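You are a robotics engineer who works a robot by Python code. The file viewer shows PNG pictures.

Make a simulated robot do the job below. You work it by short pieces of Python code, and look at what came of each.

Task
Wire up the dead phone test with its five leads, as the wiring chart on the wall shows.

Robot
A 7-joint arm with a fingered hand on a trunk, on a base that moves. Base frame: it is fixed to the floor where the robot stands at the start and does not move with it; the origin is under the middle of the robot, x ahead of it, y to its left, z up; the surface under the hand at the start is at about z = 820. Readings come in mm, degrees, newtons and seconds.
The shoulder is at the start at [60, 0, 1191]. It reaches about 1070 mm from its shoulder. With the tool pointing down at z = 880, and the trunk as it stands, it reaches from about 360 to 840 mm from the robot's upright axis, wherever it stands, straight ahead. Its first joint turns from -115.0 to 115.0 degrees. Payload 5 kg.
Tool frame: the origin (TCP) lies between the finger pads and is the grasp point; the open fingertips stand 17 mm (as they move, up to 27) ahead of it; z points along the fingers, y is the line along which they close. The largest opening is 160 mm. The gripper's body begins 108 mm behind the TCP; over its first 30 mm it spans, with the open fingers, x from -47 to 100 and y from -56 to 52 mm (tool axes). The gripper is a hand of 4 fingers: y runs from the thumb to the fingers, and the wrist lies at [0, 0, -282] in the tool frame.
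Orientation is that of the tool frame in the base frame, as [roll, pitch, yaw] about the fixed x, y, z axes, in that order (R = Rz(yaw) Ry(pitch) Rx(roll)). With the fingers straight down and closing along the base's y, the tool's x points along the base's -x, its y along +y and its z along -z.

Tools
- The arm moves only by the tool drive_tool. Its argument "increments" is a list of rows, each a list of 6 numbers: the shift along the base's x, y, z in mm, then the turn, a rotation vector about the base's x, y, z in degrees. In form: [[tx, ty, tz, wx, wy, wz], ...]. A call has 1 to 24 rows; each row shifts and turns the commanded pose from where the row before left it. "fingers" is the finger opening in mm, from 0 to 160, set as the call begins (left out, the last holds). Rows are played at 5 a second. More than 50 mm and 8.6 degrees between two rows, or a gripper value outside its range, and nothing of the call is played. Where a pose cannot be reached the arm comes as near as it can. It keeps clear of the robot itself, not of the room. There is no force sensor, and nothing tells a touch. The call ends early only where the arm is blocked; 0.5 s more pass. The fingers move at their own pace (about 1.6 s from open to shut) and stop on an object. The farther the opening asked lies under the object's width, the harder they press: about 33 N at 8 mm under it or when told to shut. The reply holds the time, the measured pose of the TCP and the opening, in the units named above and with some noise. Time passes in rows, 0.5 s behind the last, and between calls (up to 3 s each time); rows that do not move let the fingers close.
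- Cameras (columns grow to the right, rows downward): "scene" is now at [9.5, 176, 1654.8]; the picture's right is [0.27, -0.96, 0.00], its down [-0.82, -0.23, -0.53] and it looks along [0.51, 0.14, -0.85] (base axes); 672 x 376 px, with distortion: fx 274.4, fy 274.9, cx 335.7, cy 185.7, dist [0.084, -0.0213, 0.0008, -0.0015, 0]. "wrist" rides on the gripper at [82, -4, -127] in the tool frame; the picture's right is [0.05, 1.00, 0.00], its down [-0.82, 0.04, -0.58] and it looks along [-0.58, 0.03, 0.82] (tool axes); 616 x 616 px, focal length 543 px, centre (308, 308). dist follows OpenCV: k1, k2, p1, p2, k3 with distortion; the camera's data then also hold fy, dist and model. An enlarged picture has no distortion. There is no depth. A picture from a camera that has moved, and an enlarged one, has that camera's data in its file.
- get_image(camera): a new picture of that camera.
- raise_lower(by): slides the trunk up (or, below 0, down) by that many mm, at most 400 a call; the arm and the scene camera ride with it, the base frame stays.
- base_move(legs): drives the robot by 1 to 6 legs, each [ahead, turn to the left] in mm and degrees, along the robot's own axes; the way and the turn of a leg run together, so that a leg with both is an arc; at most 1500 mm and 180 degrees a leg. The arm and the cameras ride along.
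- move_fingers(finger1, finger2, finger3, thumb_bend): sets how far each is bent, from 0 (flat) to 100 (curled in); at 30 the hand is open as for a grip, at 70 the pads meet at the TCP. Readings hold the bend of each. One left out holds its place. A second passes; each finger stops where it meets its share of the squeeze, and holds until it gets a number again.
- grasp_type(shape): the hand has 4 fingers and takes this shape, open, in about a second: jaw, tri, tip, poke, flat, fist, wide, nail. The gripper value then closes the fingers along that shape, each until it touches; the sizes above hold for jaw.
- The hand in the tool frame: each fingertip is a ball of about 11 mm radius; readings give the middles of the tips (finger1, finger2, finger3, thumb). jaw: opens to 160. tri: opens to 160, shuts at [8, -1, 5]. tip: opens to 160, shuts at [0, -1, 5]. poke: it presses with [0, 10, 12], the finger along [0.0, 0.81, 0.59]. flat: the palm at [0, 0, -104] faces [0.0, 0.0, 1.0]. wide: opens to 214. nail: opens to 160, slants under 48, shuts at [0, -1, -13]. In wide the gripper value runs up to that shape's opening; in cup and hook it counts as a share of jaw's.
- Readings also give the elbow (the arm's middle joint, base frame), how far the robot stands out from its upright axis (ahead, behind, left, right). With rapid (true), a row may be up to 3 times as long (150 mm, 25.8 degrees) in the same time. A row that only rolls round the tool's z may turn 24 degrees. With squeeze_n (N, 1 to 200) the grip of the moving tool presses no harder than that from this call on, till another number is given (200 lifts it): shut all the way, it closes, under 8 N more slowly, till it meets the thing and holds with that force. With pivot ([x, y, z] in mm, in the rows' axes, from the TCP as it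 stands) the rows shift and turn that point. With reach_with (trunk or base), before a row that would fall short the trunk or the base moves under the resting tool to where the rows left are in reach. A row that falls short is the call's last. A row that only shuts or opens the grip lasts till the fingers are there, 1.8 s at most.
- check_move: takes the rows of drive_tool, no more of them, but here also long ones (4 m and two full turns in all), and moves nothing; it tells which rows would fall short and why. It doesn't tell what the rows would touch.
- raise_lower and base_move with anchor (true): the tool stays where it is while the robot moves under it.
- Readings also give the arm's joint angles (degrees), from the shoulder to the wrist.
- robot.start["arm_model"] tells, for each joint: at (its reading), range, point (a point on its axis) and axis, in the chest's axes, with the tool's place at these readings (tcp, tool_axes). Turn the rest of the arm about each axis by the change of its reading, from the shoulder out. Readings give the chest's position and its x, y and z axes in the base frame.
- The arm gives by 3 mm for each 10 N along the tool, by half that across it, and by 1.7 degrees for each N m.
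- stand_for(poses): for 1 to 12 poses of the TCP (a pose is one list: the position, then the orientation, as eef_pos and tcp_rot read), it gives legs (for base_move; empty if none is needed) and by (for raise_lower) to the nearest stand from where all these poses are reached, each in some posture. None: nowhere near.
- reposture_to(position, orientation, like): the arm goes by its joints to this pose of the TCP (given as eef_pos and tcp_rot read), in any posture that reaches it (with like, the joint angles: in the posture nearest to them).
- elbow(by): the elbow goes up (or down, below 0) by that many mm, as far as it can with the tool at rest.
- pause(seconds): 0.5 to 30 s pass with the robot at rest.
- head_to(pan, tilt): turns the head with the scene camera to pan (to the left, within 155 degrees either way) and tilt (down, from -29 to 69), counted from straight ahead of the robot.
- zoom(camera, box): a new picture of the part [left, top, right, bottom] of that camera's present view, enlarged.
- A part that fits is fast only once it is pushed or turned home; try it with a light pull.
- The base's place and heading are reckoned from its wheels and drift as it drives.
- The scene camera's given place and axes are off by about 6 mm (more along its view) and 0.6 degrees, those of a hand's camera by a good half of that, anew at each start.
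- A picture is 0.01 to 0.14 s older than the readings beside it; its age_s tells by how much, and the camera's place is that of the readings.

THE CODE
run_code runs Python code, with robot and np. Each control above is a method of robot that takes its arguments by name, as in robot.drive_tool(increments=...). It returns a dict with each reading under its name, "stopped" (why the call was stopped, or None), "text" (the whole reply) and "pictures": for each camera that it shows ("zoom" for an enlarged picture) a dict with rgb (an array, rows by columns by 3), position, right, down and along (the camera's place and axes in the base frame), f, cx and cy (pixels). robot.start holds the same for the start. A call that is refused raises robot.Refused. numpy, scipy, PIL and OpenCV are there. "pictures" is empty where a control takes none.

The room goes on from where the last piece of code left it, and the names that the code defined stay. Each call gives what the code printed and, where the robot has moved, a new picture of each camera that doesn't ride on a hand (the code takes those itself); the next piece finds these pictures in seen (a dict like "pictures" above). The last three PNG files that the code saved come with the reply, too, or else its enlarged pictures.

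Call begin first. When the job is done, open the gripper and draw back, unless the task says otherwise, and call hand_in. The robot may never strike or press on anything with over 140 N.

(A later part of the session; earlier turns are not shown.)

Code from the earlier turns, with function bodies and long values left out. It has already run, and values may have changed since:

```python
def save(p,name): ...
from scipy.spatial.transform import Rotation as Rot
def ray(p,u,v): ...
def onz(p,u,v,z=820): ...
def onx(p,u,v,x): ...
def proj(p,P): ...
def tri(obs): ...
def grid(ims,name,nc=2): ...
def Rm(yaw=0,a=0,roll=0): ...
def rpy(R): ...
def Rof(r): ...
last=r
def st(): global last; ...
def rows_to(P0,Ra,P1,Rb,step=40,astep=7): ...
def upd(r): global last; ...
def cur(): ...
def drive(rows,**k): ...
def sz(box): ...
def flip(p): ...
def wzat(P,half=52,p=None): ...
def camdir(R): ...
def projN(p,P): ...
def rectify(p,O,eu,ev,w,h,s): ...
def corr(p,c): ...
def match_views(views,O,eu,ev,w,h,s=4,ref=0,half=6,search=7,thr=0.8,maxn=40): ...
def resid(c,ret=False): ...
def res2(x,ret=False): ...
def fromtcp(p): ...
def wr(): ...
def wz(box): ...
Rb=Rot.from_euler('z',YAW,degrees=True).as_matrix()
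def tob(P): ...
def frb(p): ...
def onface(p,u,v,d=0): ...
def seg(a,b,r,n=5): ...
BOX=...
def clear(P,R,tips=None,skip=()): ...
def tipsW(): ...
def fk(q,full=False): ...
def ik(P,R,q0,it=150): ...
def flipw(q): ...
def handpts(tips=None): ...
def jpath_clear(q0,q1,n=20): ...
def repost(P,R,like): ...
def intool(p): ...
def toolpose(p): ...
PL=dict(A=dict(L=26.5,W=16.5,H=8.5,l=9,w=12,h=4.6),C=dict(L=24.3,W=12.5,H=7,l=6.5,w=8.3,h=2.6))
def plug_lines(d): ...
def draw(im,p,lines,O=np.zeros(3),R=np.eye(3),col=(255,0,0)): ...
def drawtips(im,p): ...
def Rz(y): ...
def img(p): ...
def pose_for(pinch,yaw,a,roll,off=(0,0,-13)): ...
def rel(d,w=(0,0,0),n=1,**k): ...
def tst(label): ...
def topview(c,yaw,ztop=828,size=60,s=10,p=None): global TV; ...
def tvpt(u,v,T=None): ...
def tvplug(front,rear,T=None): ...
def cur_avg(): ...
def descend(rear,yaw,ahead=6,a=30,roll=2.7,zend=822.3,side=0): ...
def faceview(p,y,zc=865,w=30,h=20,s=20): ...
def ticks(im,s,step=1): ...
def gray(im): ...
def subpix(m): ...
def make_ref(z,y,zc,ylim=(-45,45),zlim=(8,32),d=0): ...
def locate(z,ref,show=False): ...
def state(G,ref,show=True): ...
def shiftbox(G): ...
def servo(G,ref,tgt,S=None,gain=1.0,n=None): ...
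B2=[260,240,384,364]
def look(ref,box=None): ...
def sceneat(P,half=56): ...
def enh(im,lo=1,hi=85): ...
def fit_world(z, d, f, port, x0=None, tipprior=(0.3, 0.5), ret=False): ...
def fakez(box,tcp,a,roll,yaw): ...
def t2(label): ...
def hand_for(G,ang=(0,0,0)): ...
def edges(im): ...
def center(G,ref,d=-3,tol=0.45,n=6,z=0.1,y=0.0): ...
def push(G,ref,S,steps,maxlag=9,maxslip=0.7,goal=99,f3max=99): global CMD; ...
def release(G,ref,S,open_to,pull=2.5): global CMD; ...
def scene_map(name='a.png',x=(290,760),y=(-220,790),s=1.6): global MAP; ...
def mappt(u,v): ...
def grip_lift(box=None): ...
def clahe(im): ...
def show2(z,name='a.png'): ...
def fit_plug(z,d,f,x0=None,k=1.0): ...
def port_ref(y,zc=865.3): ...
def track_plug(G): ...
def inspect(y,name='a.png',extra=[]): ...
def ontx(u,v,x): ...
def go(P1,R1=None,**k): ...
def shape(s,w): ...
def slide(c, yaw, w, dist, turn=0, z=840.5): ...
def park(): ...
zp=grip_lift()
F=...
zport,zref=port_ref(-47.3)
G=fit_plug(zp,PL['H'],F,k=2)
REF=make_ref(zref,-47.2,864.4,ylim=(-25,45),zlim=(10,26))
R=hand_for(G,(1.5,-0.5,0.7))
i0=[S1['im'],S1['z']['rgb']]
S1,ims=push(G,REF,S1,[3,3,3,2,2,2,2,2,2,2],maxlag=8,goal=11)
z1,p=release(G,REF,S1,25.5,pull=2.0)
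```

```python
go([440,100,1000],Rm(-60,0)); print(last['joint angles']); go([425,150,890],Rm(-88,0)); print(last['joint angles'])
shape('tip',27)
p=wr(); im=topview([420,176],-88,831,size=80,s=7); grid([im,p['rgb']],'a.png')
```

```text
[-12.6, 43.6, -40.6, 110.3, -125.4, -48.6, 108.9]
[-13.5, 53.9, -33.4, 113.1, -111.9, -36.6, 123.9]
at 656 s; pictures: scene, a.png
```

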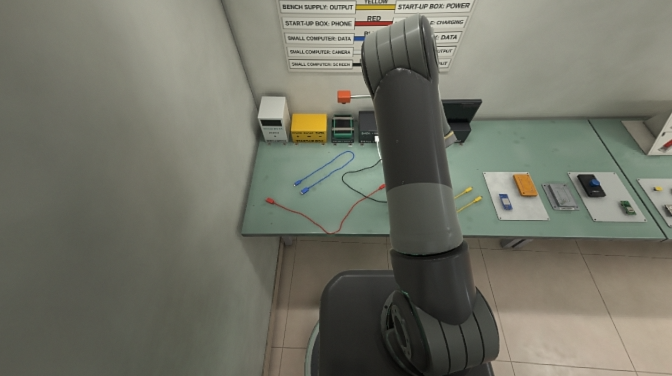

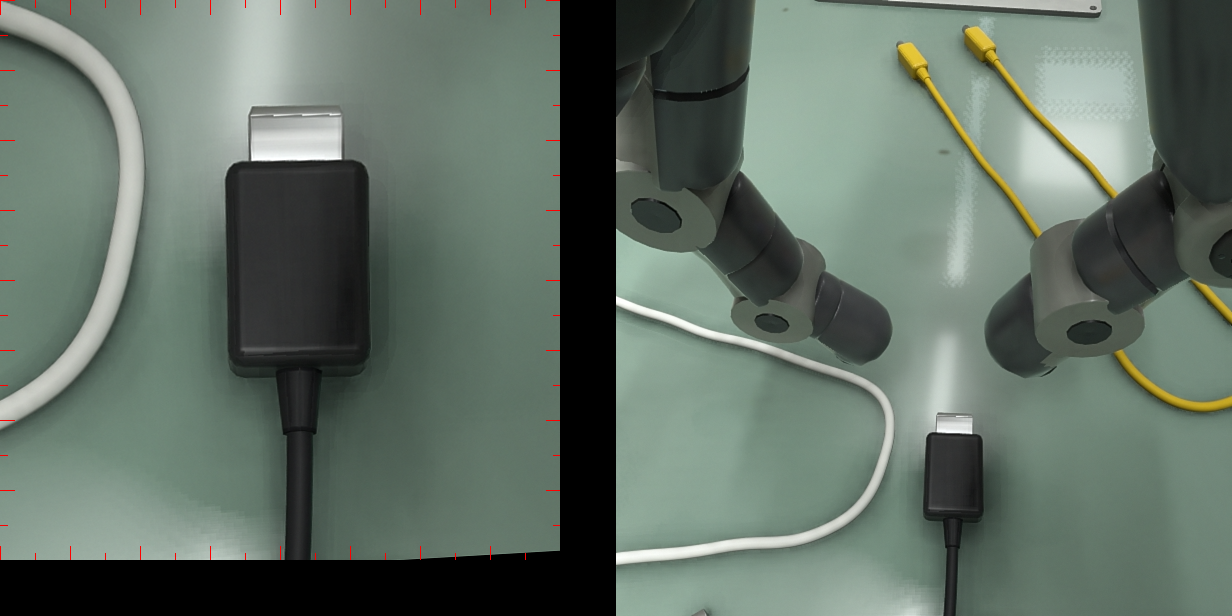

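```python
rear,yaw=tvplug((297,160),(299,362))
ims=slide(rear+Rz(yaw)@[11,0,0],yaw,27,-32,turn=-6,z=843)
shape('nail',30); P,R=cur(); go(P+Rz(yaw-6)@[22,0,-5]); p=wr(); im=topview(P,yaw-6,831,size=80,s=7); grid(ims+[p['rgb'],im],'a.png',2); print(last['joint angles'])
```

```text
rear [416.88 187.61 831.  ] yaw -87.4 len 28.9
[-12.5, 52.2, -31.8, 119.2, -108.3, -32.4, 121.8]
at 665 s; pictures: scene, a.png
```

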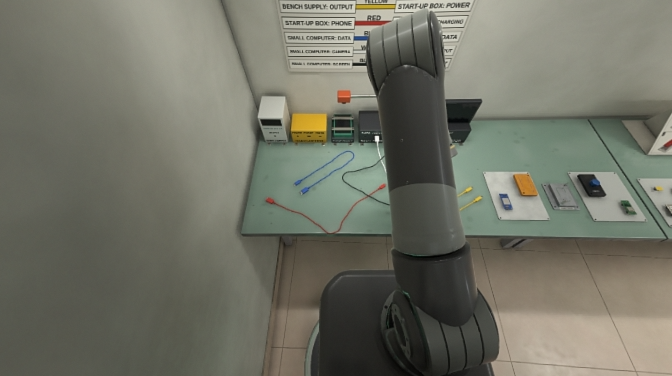

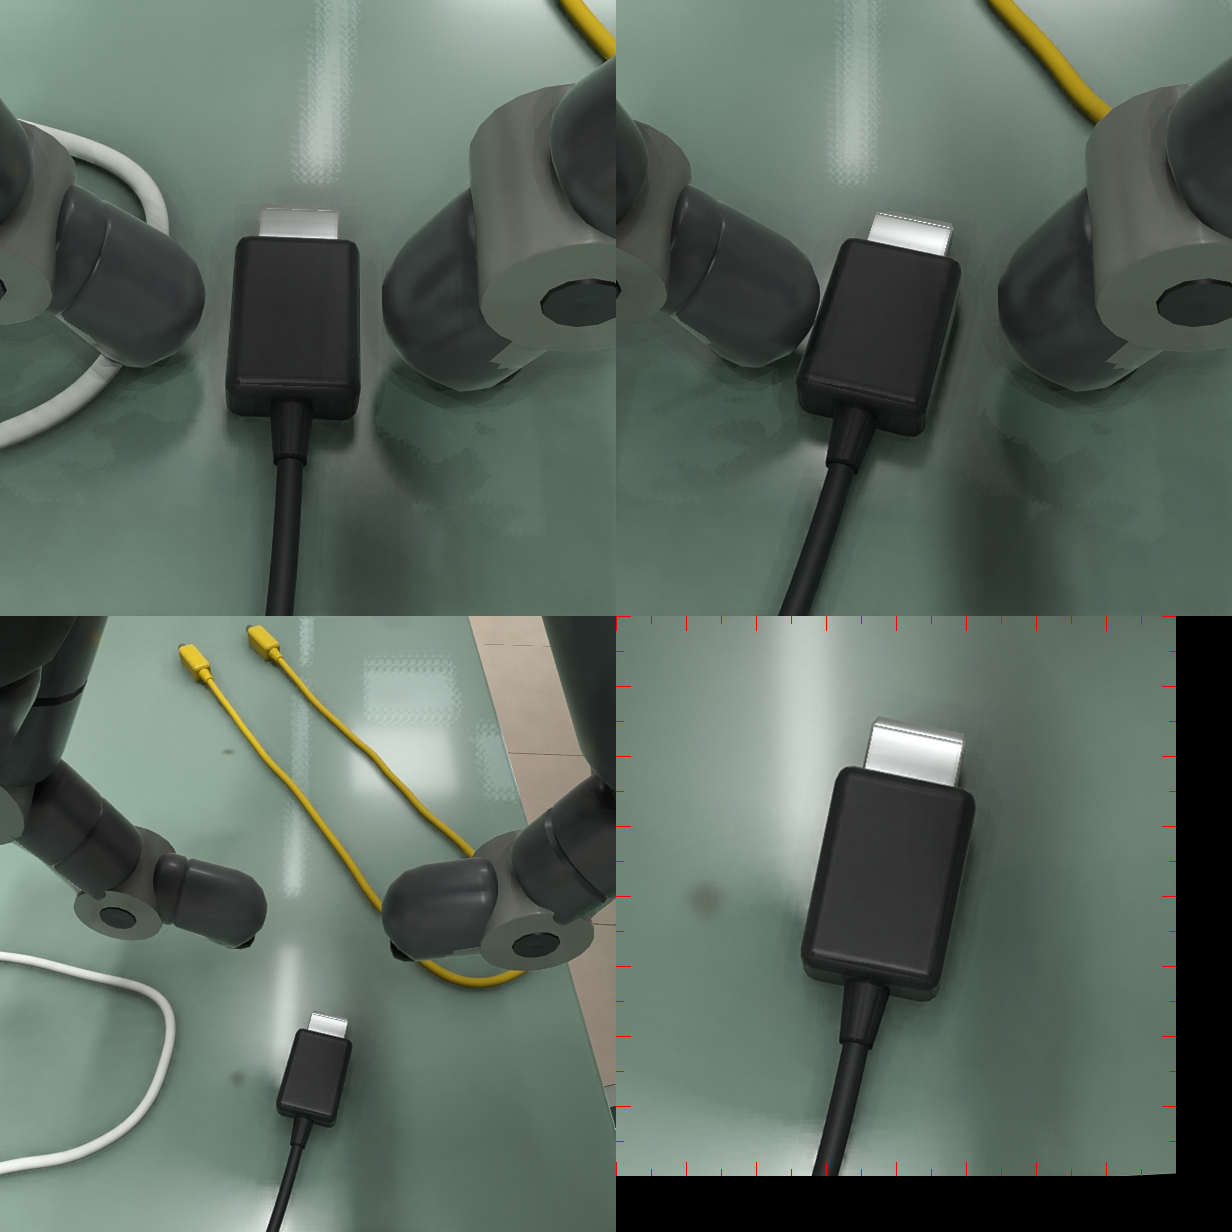

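```python
import inspect as _insp
names=[n for n,v in globals().items() if callable(v) and getattr(v,'__module__',None) in (None,'__main__',globals().get('__name__')) and not n.startswith('_')]
print(names)
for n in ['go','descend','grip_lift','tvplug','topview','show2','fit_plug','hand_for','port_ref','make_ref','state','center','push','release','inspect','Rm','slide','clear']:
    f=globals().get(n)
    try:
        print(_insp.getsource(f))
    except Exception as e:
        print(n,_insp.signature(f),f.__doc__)
print(PL)
print(cur())
```

```text
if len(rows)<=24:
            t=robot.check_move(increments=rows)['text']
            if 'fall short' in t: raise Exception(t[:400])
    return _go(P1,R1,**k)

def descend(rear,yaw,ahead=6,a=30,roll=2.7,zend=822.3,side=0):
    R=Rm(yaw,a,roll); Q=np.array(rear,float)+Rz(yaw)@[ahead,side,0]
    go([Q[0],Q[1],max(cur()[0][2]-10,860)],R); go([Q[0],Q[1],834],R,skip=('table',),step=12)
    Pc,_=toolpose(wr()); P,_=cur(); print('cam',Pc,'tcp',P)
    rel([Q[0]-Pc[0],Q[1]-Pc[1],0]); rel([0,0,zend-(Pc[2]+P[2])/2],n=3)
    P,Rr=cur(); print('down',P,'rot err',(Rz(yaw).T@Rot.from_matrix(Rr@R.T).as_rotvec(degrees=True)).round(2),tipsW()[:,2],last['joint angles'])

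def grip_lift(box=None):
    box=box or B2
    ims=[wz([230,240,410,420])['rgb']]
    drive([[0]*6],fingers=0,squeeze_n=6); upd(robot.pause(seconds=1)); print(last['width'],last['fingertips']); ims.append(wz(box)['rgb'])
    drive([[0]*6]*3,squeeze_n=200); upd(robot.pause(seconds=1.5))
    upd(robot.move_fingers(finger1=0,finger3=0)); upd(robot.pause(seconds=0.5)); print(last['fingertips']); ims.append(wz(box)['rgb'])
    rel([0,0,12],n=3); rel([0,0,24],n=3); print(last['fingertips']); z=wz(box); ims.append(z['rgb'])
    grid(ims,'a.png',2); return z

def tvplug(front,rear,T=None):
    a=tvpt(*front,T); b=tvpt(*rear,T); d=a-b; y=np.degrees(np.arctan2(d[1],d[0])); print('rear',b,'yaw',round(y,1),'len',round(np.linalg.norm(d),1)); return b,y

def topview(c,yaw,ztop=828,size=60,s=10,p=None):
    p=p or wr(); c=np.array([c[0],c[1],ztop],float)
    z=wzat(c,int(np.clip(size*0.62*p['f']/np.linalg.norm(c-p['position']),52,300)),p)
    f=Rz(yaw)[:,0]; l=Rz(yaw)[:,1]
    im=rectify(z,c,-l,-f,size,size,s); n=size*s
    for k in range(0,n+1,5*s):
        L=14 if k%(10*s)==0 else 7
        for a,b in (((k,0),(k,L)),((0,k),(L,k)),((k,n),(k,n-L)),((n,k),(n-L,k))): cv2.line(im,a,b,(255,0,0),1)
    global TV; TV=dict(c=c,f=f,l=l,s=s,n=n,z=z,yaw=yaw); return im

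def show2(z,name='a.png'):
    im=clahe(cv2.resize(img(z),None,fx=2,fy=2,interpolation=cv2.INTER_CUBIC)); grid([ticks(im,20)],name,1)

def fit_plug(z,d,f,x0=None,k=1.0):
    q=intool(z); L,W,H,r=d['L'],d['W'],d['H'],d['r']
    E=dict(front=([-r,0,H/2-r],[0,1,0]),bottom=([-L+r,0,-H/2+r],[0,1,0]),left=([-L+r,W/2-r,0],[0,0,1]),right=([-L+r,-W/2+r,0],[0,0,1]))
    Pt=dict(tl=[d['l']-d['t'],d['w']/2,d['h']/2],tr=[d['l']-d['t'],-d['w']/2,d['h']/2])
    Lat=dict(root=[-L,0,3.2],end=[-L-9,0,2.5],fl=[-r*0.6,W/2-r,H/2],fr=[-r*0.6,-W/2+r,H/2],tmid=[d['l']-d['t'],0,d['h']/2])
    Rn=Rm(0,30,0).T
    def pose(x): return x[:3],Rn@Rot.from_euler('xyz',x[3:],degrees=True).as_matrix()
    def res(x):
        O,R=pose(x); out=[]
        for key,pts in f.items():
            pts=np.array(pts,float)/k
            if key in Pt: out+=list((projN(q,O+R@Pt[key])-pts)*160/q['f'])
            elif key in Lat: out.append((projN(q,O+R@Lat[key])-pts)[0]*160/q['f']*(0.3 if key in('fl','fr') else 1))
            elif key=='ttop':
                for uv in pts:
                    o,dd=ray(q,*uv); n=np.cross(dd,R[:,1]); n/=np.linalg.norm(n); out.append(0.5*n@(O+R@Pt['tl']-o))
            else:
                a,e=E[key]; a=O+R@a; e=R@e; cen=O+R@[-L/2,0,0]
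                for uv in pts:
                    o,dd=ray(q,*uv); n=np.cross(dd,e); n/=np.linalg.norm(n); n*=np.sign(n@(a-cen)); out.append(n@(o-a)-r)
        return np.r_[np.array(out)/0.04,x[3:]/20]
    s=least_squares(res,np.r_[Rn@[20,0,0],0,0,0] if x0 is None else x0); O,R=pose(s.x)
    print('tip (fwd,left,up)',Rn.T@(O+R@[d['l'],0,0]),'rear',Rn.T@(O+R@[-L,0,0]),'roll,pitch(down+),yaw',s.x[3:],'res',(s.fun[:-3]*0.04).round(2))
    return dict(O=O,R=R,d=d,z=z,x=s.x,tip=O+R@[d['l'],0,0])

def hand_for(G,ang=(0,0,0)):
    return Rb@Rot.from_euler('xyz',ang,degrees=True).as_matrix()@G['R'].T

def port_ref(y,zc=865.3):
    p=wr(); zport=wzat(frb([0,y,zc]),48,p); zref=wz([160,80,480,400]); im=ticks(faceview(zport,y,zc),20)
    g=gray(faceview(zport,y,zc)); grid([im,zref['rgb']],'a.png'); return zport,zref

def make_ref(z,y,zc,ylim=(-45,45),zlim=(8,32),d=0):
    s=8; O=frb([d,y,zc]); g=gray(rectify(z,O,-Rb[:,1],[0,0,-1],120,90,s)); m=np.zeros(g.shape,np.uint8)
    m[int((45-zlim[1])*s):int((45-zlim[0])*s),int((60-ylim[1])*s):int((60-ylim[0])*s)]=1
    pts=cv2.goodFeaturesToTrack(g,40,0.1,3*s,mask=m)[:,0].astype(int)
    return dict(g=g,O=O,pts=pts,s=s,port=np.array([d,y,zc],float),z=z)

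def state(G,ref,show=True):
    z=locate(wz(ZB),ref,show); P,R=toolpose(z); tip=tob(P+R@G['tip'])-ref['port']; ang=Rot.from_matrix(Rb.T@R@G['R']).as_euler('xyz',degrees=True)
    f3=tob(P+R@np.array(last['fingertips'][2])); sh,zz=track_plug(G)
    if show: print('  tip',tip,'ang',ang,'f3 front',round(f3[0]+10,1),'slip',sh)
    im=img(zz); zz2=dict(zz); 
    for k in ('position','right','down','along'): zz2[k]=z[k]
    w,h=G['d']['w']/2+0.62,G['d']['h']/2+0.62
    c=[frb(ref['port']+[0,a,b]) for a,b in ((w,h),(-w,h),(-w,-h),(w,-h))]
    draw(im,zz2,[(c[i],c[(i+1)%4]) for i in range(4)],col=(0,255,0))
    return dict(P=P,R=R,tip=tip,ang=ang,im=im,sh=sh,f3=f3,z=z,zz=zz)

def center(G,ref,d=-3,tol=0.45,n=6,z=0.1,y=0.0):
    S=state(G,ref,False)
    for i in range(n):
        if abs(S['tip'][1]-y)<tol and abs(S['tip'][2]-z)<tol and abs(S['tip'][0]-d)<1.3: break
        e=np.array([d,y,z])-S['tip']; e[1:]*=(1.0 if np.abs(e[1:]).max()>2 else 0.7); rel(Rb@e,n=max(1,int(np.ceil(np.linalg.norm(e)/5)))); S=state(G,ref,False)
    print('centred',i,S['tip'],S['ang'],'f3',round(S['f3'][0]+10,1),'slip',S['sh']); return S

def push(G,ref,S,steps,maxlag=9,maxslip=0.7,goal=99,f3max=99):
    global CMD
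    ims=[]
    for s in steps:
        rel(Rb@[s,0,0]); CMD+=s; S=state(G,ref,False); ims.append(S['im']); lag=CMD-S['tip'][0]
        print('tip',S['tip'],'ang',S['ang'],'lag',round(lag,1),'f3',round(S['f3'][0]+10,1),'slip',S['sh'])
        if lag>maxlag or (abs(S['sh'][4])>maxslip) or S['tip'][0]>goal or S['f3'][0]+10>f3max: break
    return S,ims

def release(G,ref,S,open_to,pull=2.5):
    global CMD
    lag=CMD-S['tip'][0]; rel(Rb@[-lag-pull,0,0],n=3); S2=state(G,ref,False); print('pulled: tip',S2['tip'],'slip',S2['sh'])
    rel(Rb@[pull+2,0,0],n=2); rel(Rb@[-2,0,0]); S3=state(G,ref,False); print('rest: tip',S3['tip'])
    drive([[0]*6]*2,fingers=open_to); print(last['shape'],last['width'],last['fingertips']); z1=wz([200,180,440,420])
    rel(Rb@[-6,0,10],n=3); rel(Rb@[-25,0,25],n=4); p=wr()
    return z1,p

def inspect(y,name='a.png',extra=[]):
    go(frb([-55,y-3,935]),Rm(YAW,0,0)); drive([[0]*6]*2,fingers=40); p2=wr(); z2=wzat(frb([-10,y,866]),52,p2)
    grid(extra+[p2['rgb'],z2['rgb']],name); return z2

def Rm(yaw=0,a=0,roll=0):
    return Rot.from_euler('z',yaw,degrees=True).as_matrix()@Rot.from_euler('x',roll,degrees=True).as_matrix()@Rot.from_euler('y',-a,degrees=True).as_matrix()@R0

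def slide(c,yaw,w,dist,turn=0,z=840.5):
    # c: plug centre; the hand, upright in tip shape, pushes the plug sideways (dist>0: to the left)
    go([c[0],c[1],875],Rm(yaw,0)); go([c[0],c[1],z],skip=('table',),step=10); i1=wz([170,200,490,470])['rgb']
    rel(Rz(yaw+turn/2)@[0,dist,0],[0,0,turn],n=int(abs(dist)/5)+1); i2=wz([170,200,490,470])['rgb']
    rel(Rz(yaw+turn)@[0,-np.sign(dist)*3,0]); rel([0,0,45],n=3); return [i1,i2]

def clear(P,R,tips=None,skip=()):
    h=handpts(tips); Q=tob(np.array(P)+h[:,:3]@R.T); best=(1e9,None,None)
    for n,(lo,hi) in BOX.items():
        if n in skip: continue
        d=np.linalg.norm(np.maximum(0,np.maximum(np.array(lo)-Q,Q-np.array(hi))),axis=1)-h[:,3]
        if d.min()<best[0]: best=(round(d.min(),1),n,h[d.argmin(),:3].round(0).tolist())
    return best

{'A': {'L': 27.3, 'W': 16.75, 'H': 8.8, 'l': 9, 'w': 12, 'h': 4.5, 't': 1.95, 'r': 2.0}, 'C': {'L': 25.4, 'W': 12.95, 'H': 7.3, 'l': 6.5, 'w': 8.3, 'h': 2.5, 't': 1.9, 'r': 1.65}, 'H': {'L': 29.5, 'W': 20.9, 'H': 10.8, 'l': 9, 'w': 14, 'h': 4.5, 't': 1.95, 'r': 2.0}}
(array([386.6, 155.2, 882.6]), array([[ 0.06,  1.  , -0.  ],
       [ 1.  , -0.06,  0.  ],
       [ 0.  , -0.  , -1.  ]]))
at 665 s; pictures: none, as the robot has not moved
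```

```python
rear,yaw=tvplug((291,161),(252,358))
print(last['shape'],last['width'])
descend(rear,yaw,ahead=8,a=30,roll=2.6,zend=821.3)
p=wr(); grid([p['rgb'],wz([230,240,410,420])['rgb']],'b.png')
```

```text
rear [391.66 187.98 831.  ] yaw -104.6 len 28.7
nail 30.8
cam [389.03 177.79 834.13] tcp [390.  180.2 833.1]
down [390.3 183.3 823.7] rot err [0.87 0.04 0.13] [829.52 836.24 854.66 833.89] [-52.6, 84.5, -50.9, 110.5, -106.5, -37.2, 171.8]
at 670 s; pictures: scene, b.png
```

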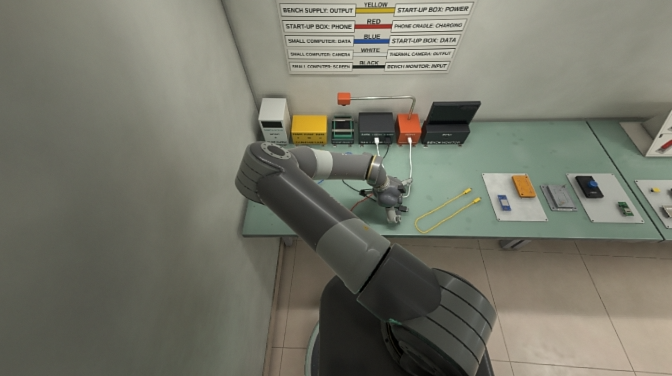

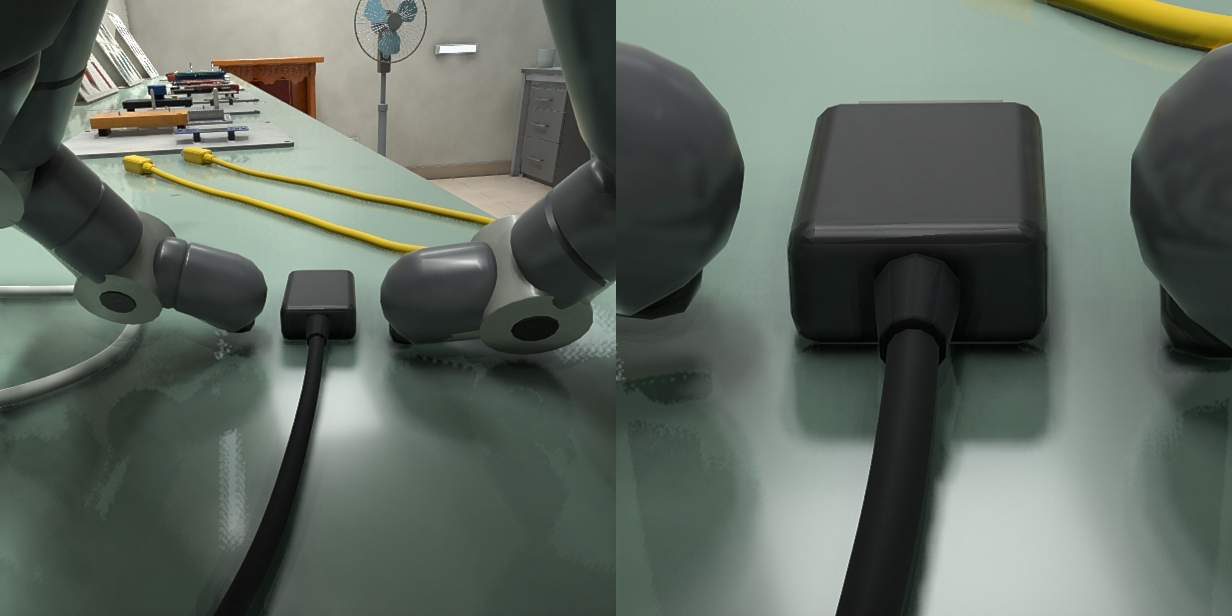

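```python
zp=grip_lift(); show2(zp,'b.png'); print(cur()[0],last['joint angles'])
```

```text
15.0 [[30.2, 120.1, -10.8], [0.2, 16.8, -13.4], [-29.8, 108.0, -2.5], [0.0, -21.1, -14.4]]
[[30.6, 126.7, -17.4], [-0.5, 15.8, -13.8], [-29.8, 120.4, -10.3], [0.0, -21.1, -14.4]]
[[29.8, 126.3, -16.5], [-0.5, 15.8, -12.3], [-30.8, 120.3, -10.4], [0.1, -20.0, -15.1]]
[390.1 182.1 857.9] [-53.9, 81.3, -53.9, 112.9, -108.1, -40.2, 171.8]
at 678 s; pictures: scene, a.png, b.png
```

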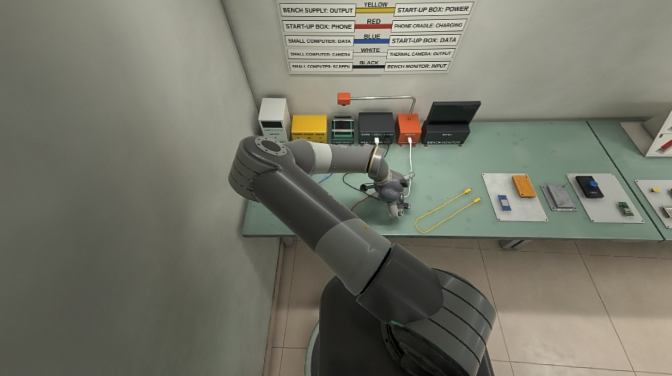

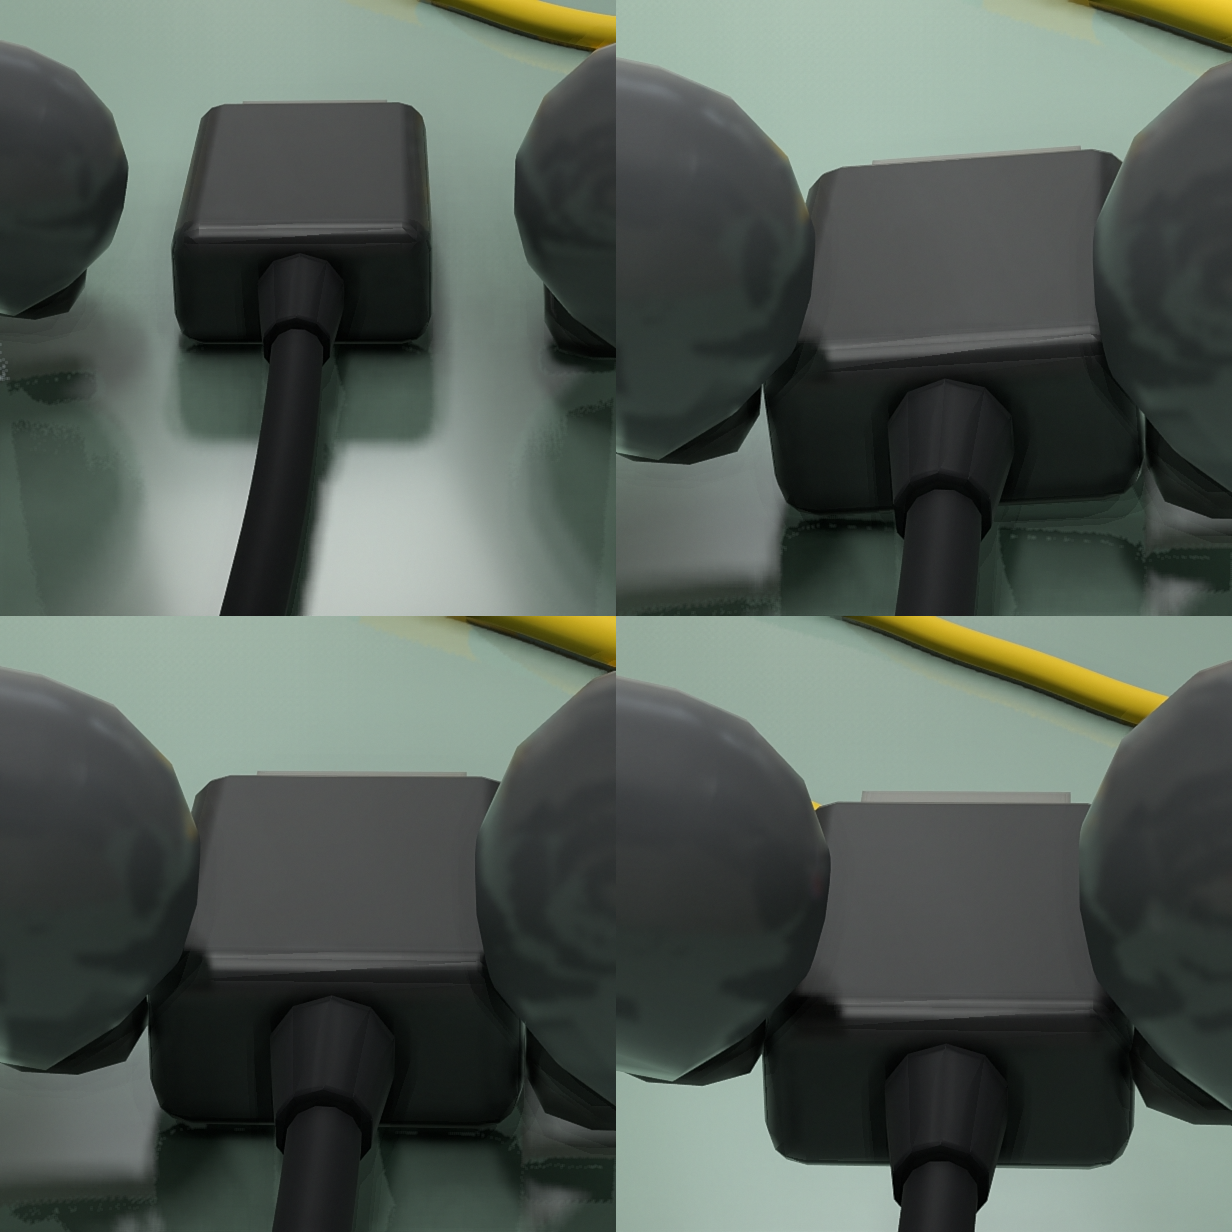

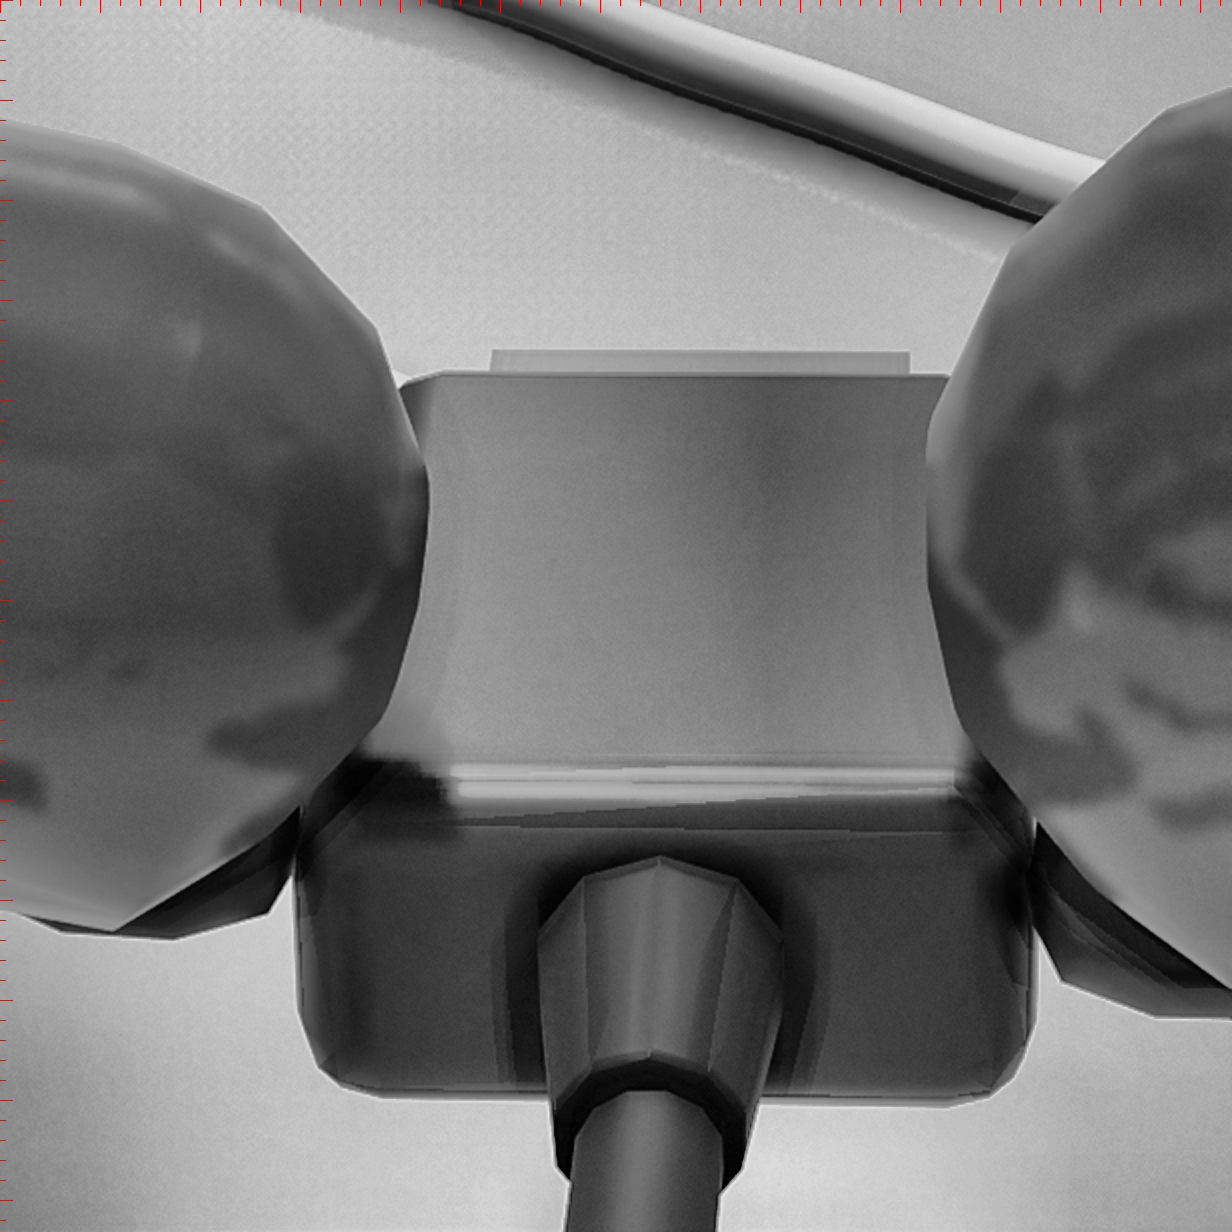

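```python
G=fit_plug(zp,PL['H'],dict(tl=(493,349),tr=(910,352),front=[(460,371),(930,375)],left=[(296,900),(297,990)],right=[(1038,950),(1037,1010)],bottom=[(400,1099),(930,1106)],root=(660,940),end=(649,1130)),k=2); G['box']=B2
print(BOX)
```

```text
tip (fwd,left,up) [32.96 -3.15 -1.04] rear [-5.48 -2.31 -2.96] roll,pitch(down+),yaw [-2.78 -2.86 -1.25] res [ 0.01  0.03 -0.    0.01 -0.01 -0.05 -0.05  0.03  0.01  0.03  0.01 -0.02  0.05  0.01]
{'supply': ([0, 388, 820], [110, 486, 967]), 'startup': ([0, 220, 820], [90, 366, 900]), 'cradle': ([0, 99, 820], [110, 195, 886]), 'comp': ([0, -74, 820], [95, 74, 900]), 'therm': ([0, -182, 820], [90, -95, 900]), 'mon': ([0, -380, 820], [90, -207, 900]), 'screen': ([25, -385, 900], [90, -203, 1045]), 'post': ([35, -148, 900], [60, -128, 1040]), 'arm': ([35, -148, 1010], [60, 150, 1040]), 'head': ([20, 120, 990], [75, 175, 1050]), 'back': ([115, -2000, 0], [300, 2000, 2000]), 'left': ([-2000, 524, 0], [300, 900, 2000]), 'table': ([-415, -2000, 700], [115, 540, 820])}
at 678 s; pictures: none, as the robot has not moved
```

```python
P,R=cur()
go([400,215,960],Rm(-85,22,0),step=25,astep=5)
print(last['joint angles'])
go([430,215,1060],Rm(-45,22,0),step=25,astep=5)
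print(last['joint angles'],track_plug(G)[0])
z=sceneat([520,250,850],120); p=wr(); grid([z['rgb'],p['rgb']],'a.png')
```

```text
[-56.9, 62.5, -59.2, 123.4, -109.5, -37.9, 143.0]
[-58.6, 39.3, -65.1, 131.3, -116.9, -26.1, 93.6] [-0.02 -0.44  0.76 -0.07  0.05  0.82]
at 682 s; pictures: scene, a.png
```

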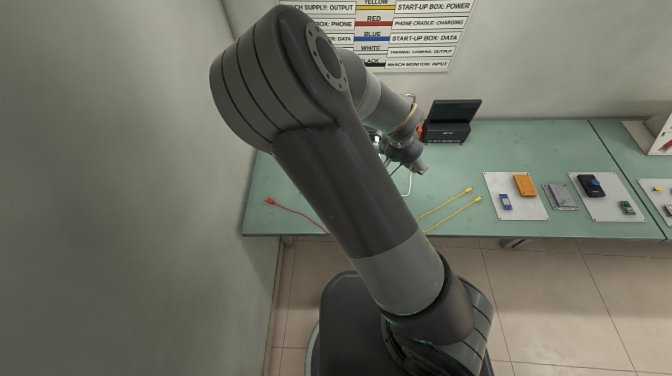

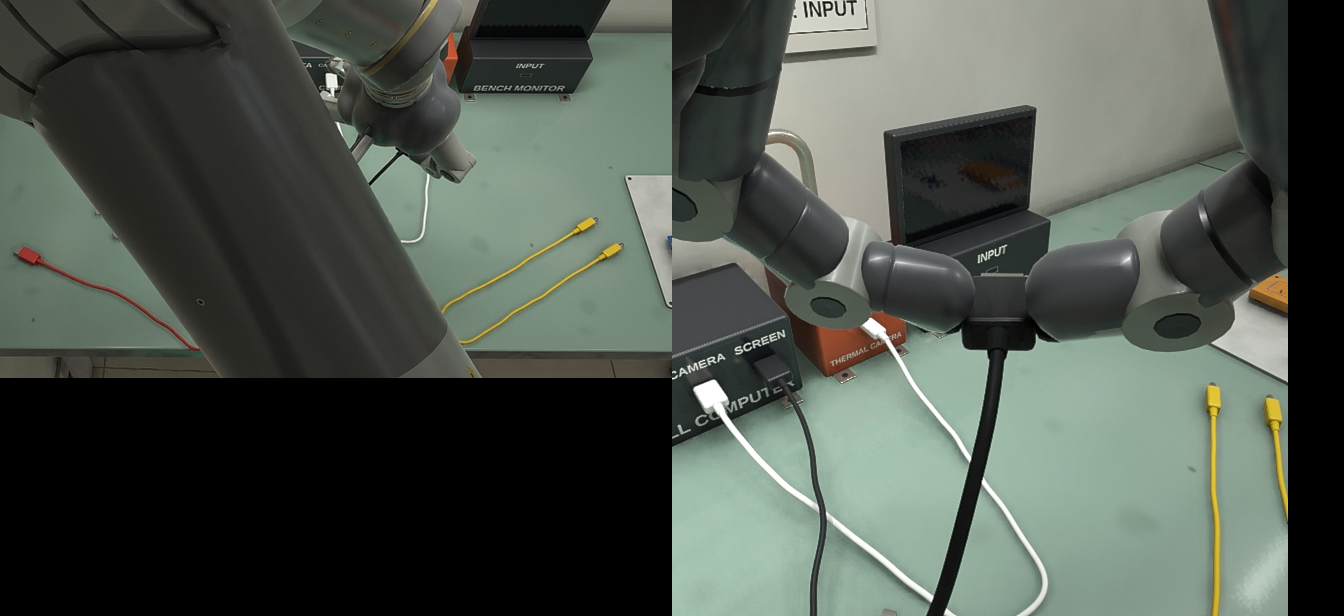

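```python
go([470,130,1100],Rm(-15,22,0),step=25,astep=5)
print(last['joint angles'])
go([520,30,1080],Rm(-5,22,0),step=25,astep=5)
print(last['joint angles'],track_plug(G)[0])
z=sceneat([520,250,850],120); p=wr(); grid([z['rgb'],p['rgb']],'a.png')
```

```text
[-26.7, 25.9, -49.1, 125.0, -116.9, -27.7, 45.9]
[-4.5, 36.4, -39.7, 108.9, -108.2, -40.5, 28.5] [-0.92 -1.96  0.56 -0.1   0.07  0.63]
at 686 s; pictures: scene, a.png
```

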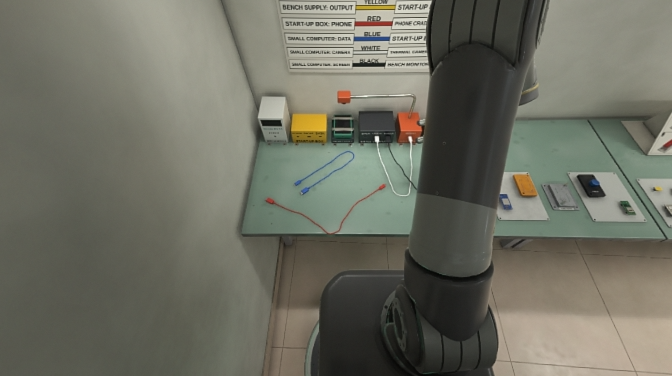

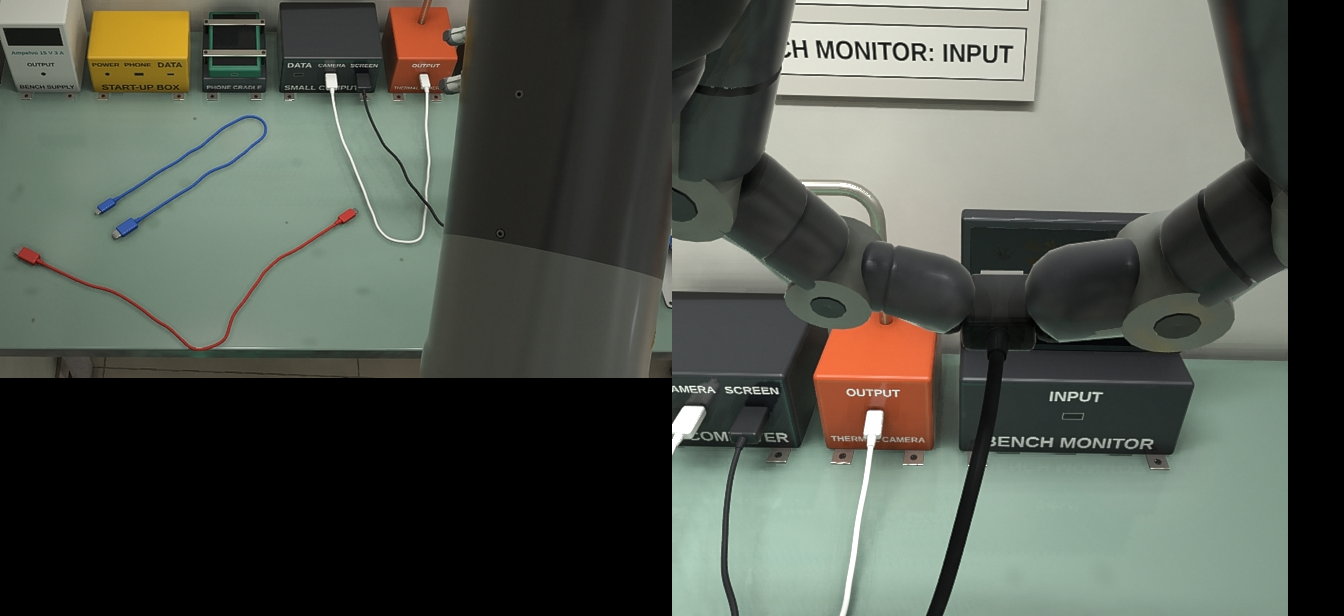

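```python
R=hand_for(G,(0,-1.5,1))
y=-293
go(frb([-110,y,960])-R@G['tip'],R,step=25,astep=5)
go(frb([-55,y,857])-R@G['tip'],R,step=20)
print(last['joint angles'])
zport,zref=port_ref(y)
z=wz(B2); show2(z,'b.png'); print(track_plug(G)[0])
```

```text
[17.7, 69.2, -21.8, 80.2, -84.4, -38.4, 1.8]
[ 1.13 -1.86  0.34 -0.07 -0.01  0.54]
at 689 s; pictures: scene, a.png, b.png
```

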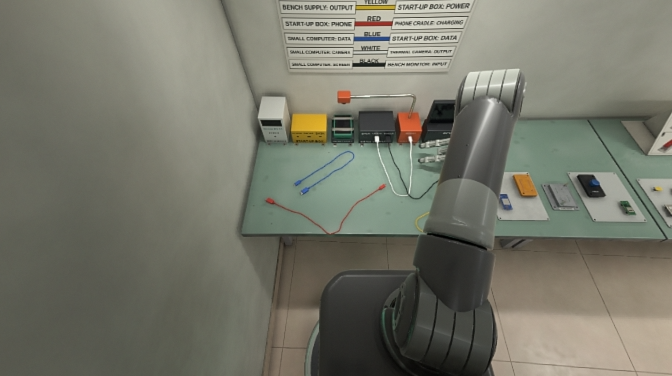

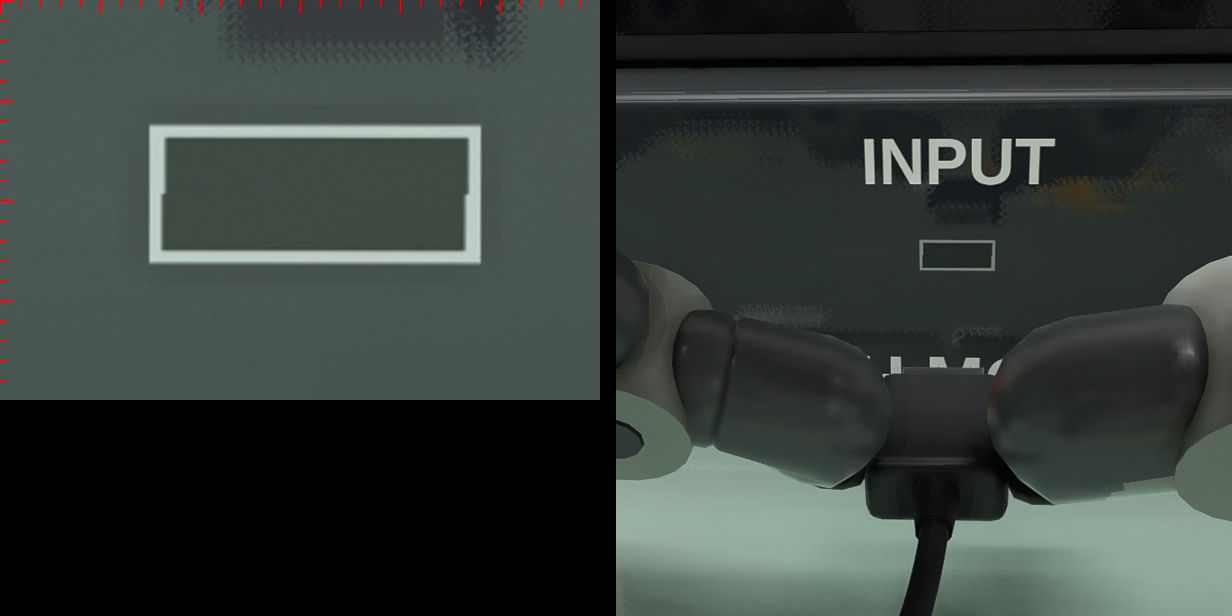

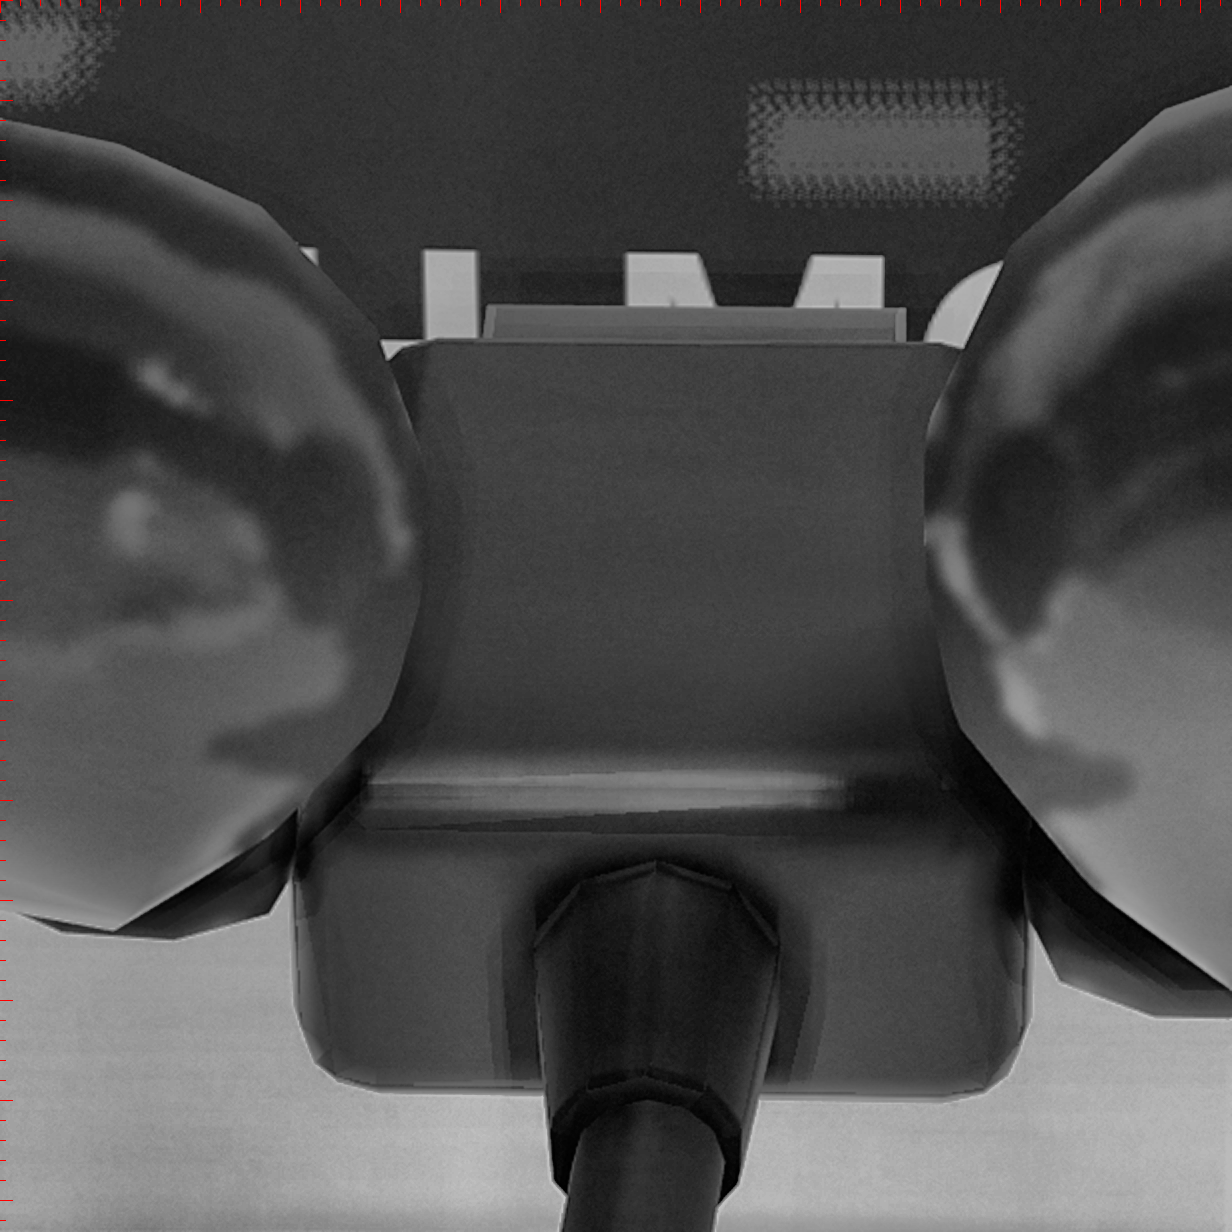

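```python
G=fit_plug(z,PL['H'],dict(tl=(486,304),tr=(906,308),front=[(460,338),(930,342)],left=[(293,900),(294,990)],right=[(1033,950),(1032,1010)],bottom=[(400,1093),(930,1102)],root=(656,945),end=(645,1140)),k=2); G['box']=B2
y=-293.75; zc=865.55
REF=make_ref(zref,y,zc,(-40,40),(8,28)); print(len(REF['pts']))
R=hand_for(G,(0,-1.5,1))
go(frb([-12,y,zc])-R@G['tip'],R,step=12,margin=2)
S1=state(G,REF); S1=center(G,REF,d=-3.5); CMD=S1['tip'][0]
grid([S1['im'],wr()['rgb']],'a.png')
```

```text
tip (fwd,left,up) [33.09 -2.89  0.64] rear [-5.22 -2.2  -3.15] roll,pitch(down+),yaw [-2.62 -5.64 -1.02] res [ 0.04  0.04 -0.02  0.01 -0.03 -0.04 -0.07  0.03  0.01  0.04 -0.01 -0.01  0.05  0.03]
16
locate 16 [ 1.14 -1.   -0.1   0.01  0.03 -0.04] 0.0035345207712842762
  tip [-12.29   1.52   1.39] ang [ 0.33 -1.53  0.98] f3 front -16.6 slip [ 0.07 -0.01  0.72  0.02  0.02  0.84]
centred 5 [-2.84  0.36  0.35] [ 0.23 -1.63  0.99] f3 -7.2 slip [-0.04 -0.03  0.73  0.02  0.02  0.83]
at 693 s; pictures: scene, a.png
```

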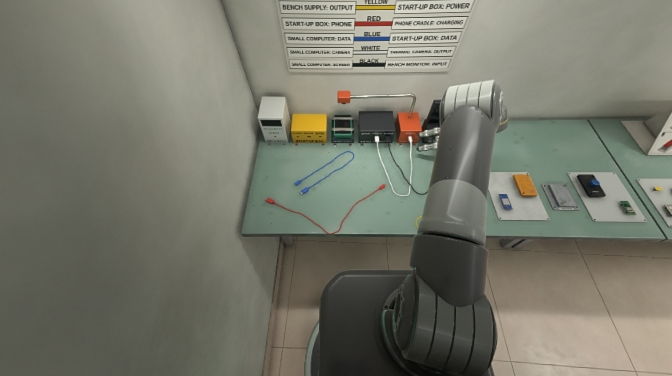

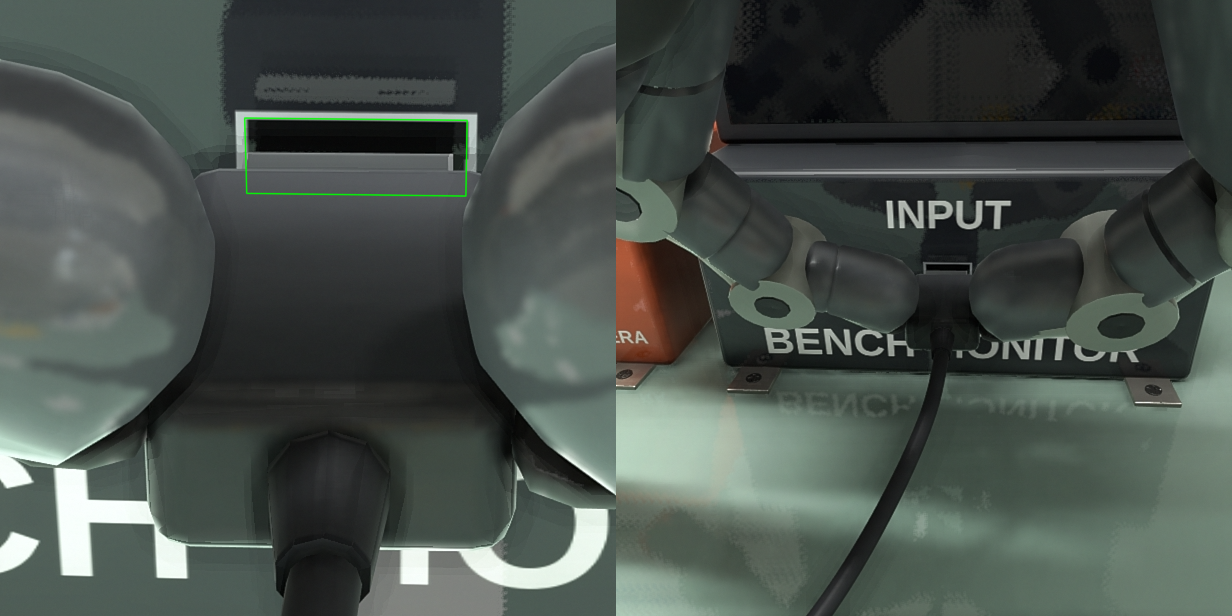

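```python
print(S1['f3'],tob(S1['P']+S1['R']@np.array(last['fingertips'][0])))
P,R0_=cur(); tip=P+R0_@G['tip']; R=hand_for(G,(1.5,-1.8,2.0))
go(tip-Rb@[2,0,0]-R@G['tip'],R,margin=0)
S1=center(G,REF,d=-3.5,tol=0.35); CMD=S1['tip'][0]; print(S1['f3'])
S1,ims=push(G,REF,S1,[3,3,3,2,2,2,2,2],maxlag=7,goal=10,f3max=6)
grid([ims[0],ims[min(2,len(ims)-1)],ims[-1],wr()['rgb']],'a.png',2); print(S1['f3'])
```

```text
[ -17.23 -172.05  896.65] [ -74.58 -167.08  875.87]
centred 4 [-3.68 -0.23  0.08] [ 1.52 -1.58  1.88] f3 -10.0 slip [ 0.06 -0.02  0.62  0.02  0.03  0.81]
[ -19.96 -173.61  899.12]
tip [-1.51 -0.4  -0.34] ang [ 1.53 -1.69  1.73] lag 0.8 f3 -7.5 slip [-0.04 -0.03  0.71  0.01  0.03  0.82]
tip [ 1.71  0.4  -0.1 ] ang [ 1.49 -1.61  1.69] lag 0.6 f3 -4.2 slip [ 0.35  0.21  0.62 -0.14  0.46  0.75]
tip [ 4.58  0.36 -0.14] ang [ 1.54 -1.68  1.73] lag 0.7 f3 -1.5 slip [-1.24 -0.    0.54 -0.39  2.23  0.  ]
[ -11.46 -172.99  898.93]
at 697 s; pictures: scene, a.png
```

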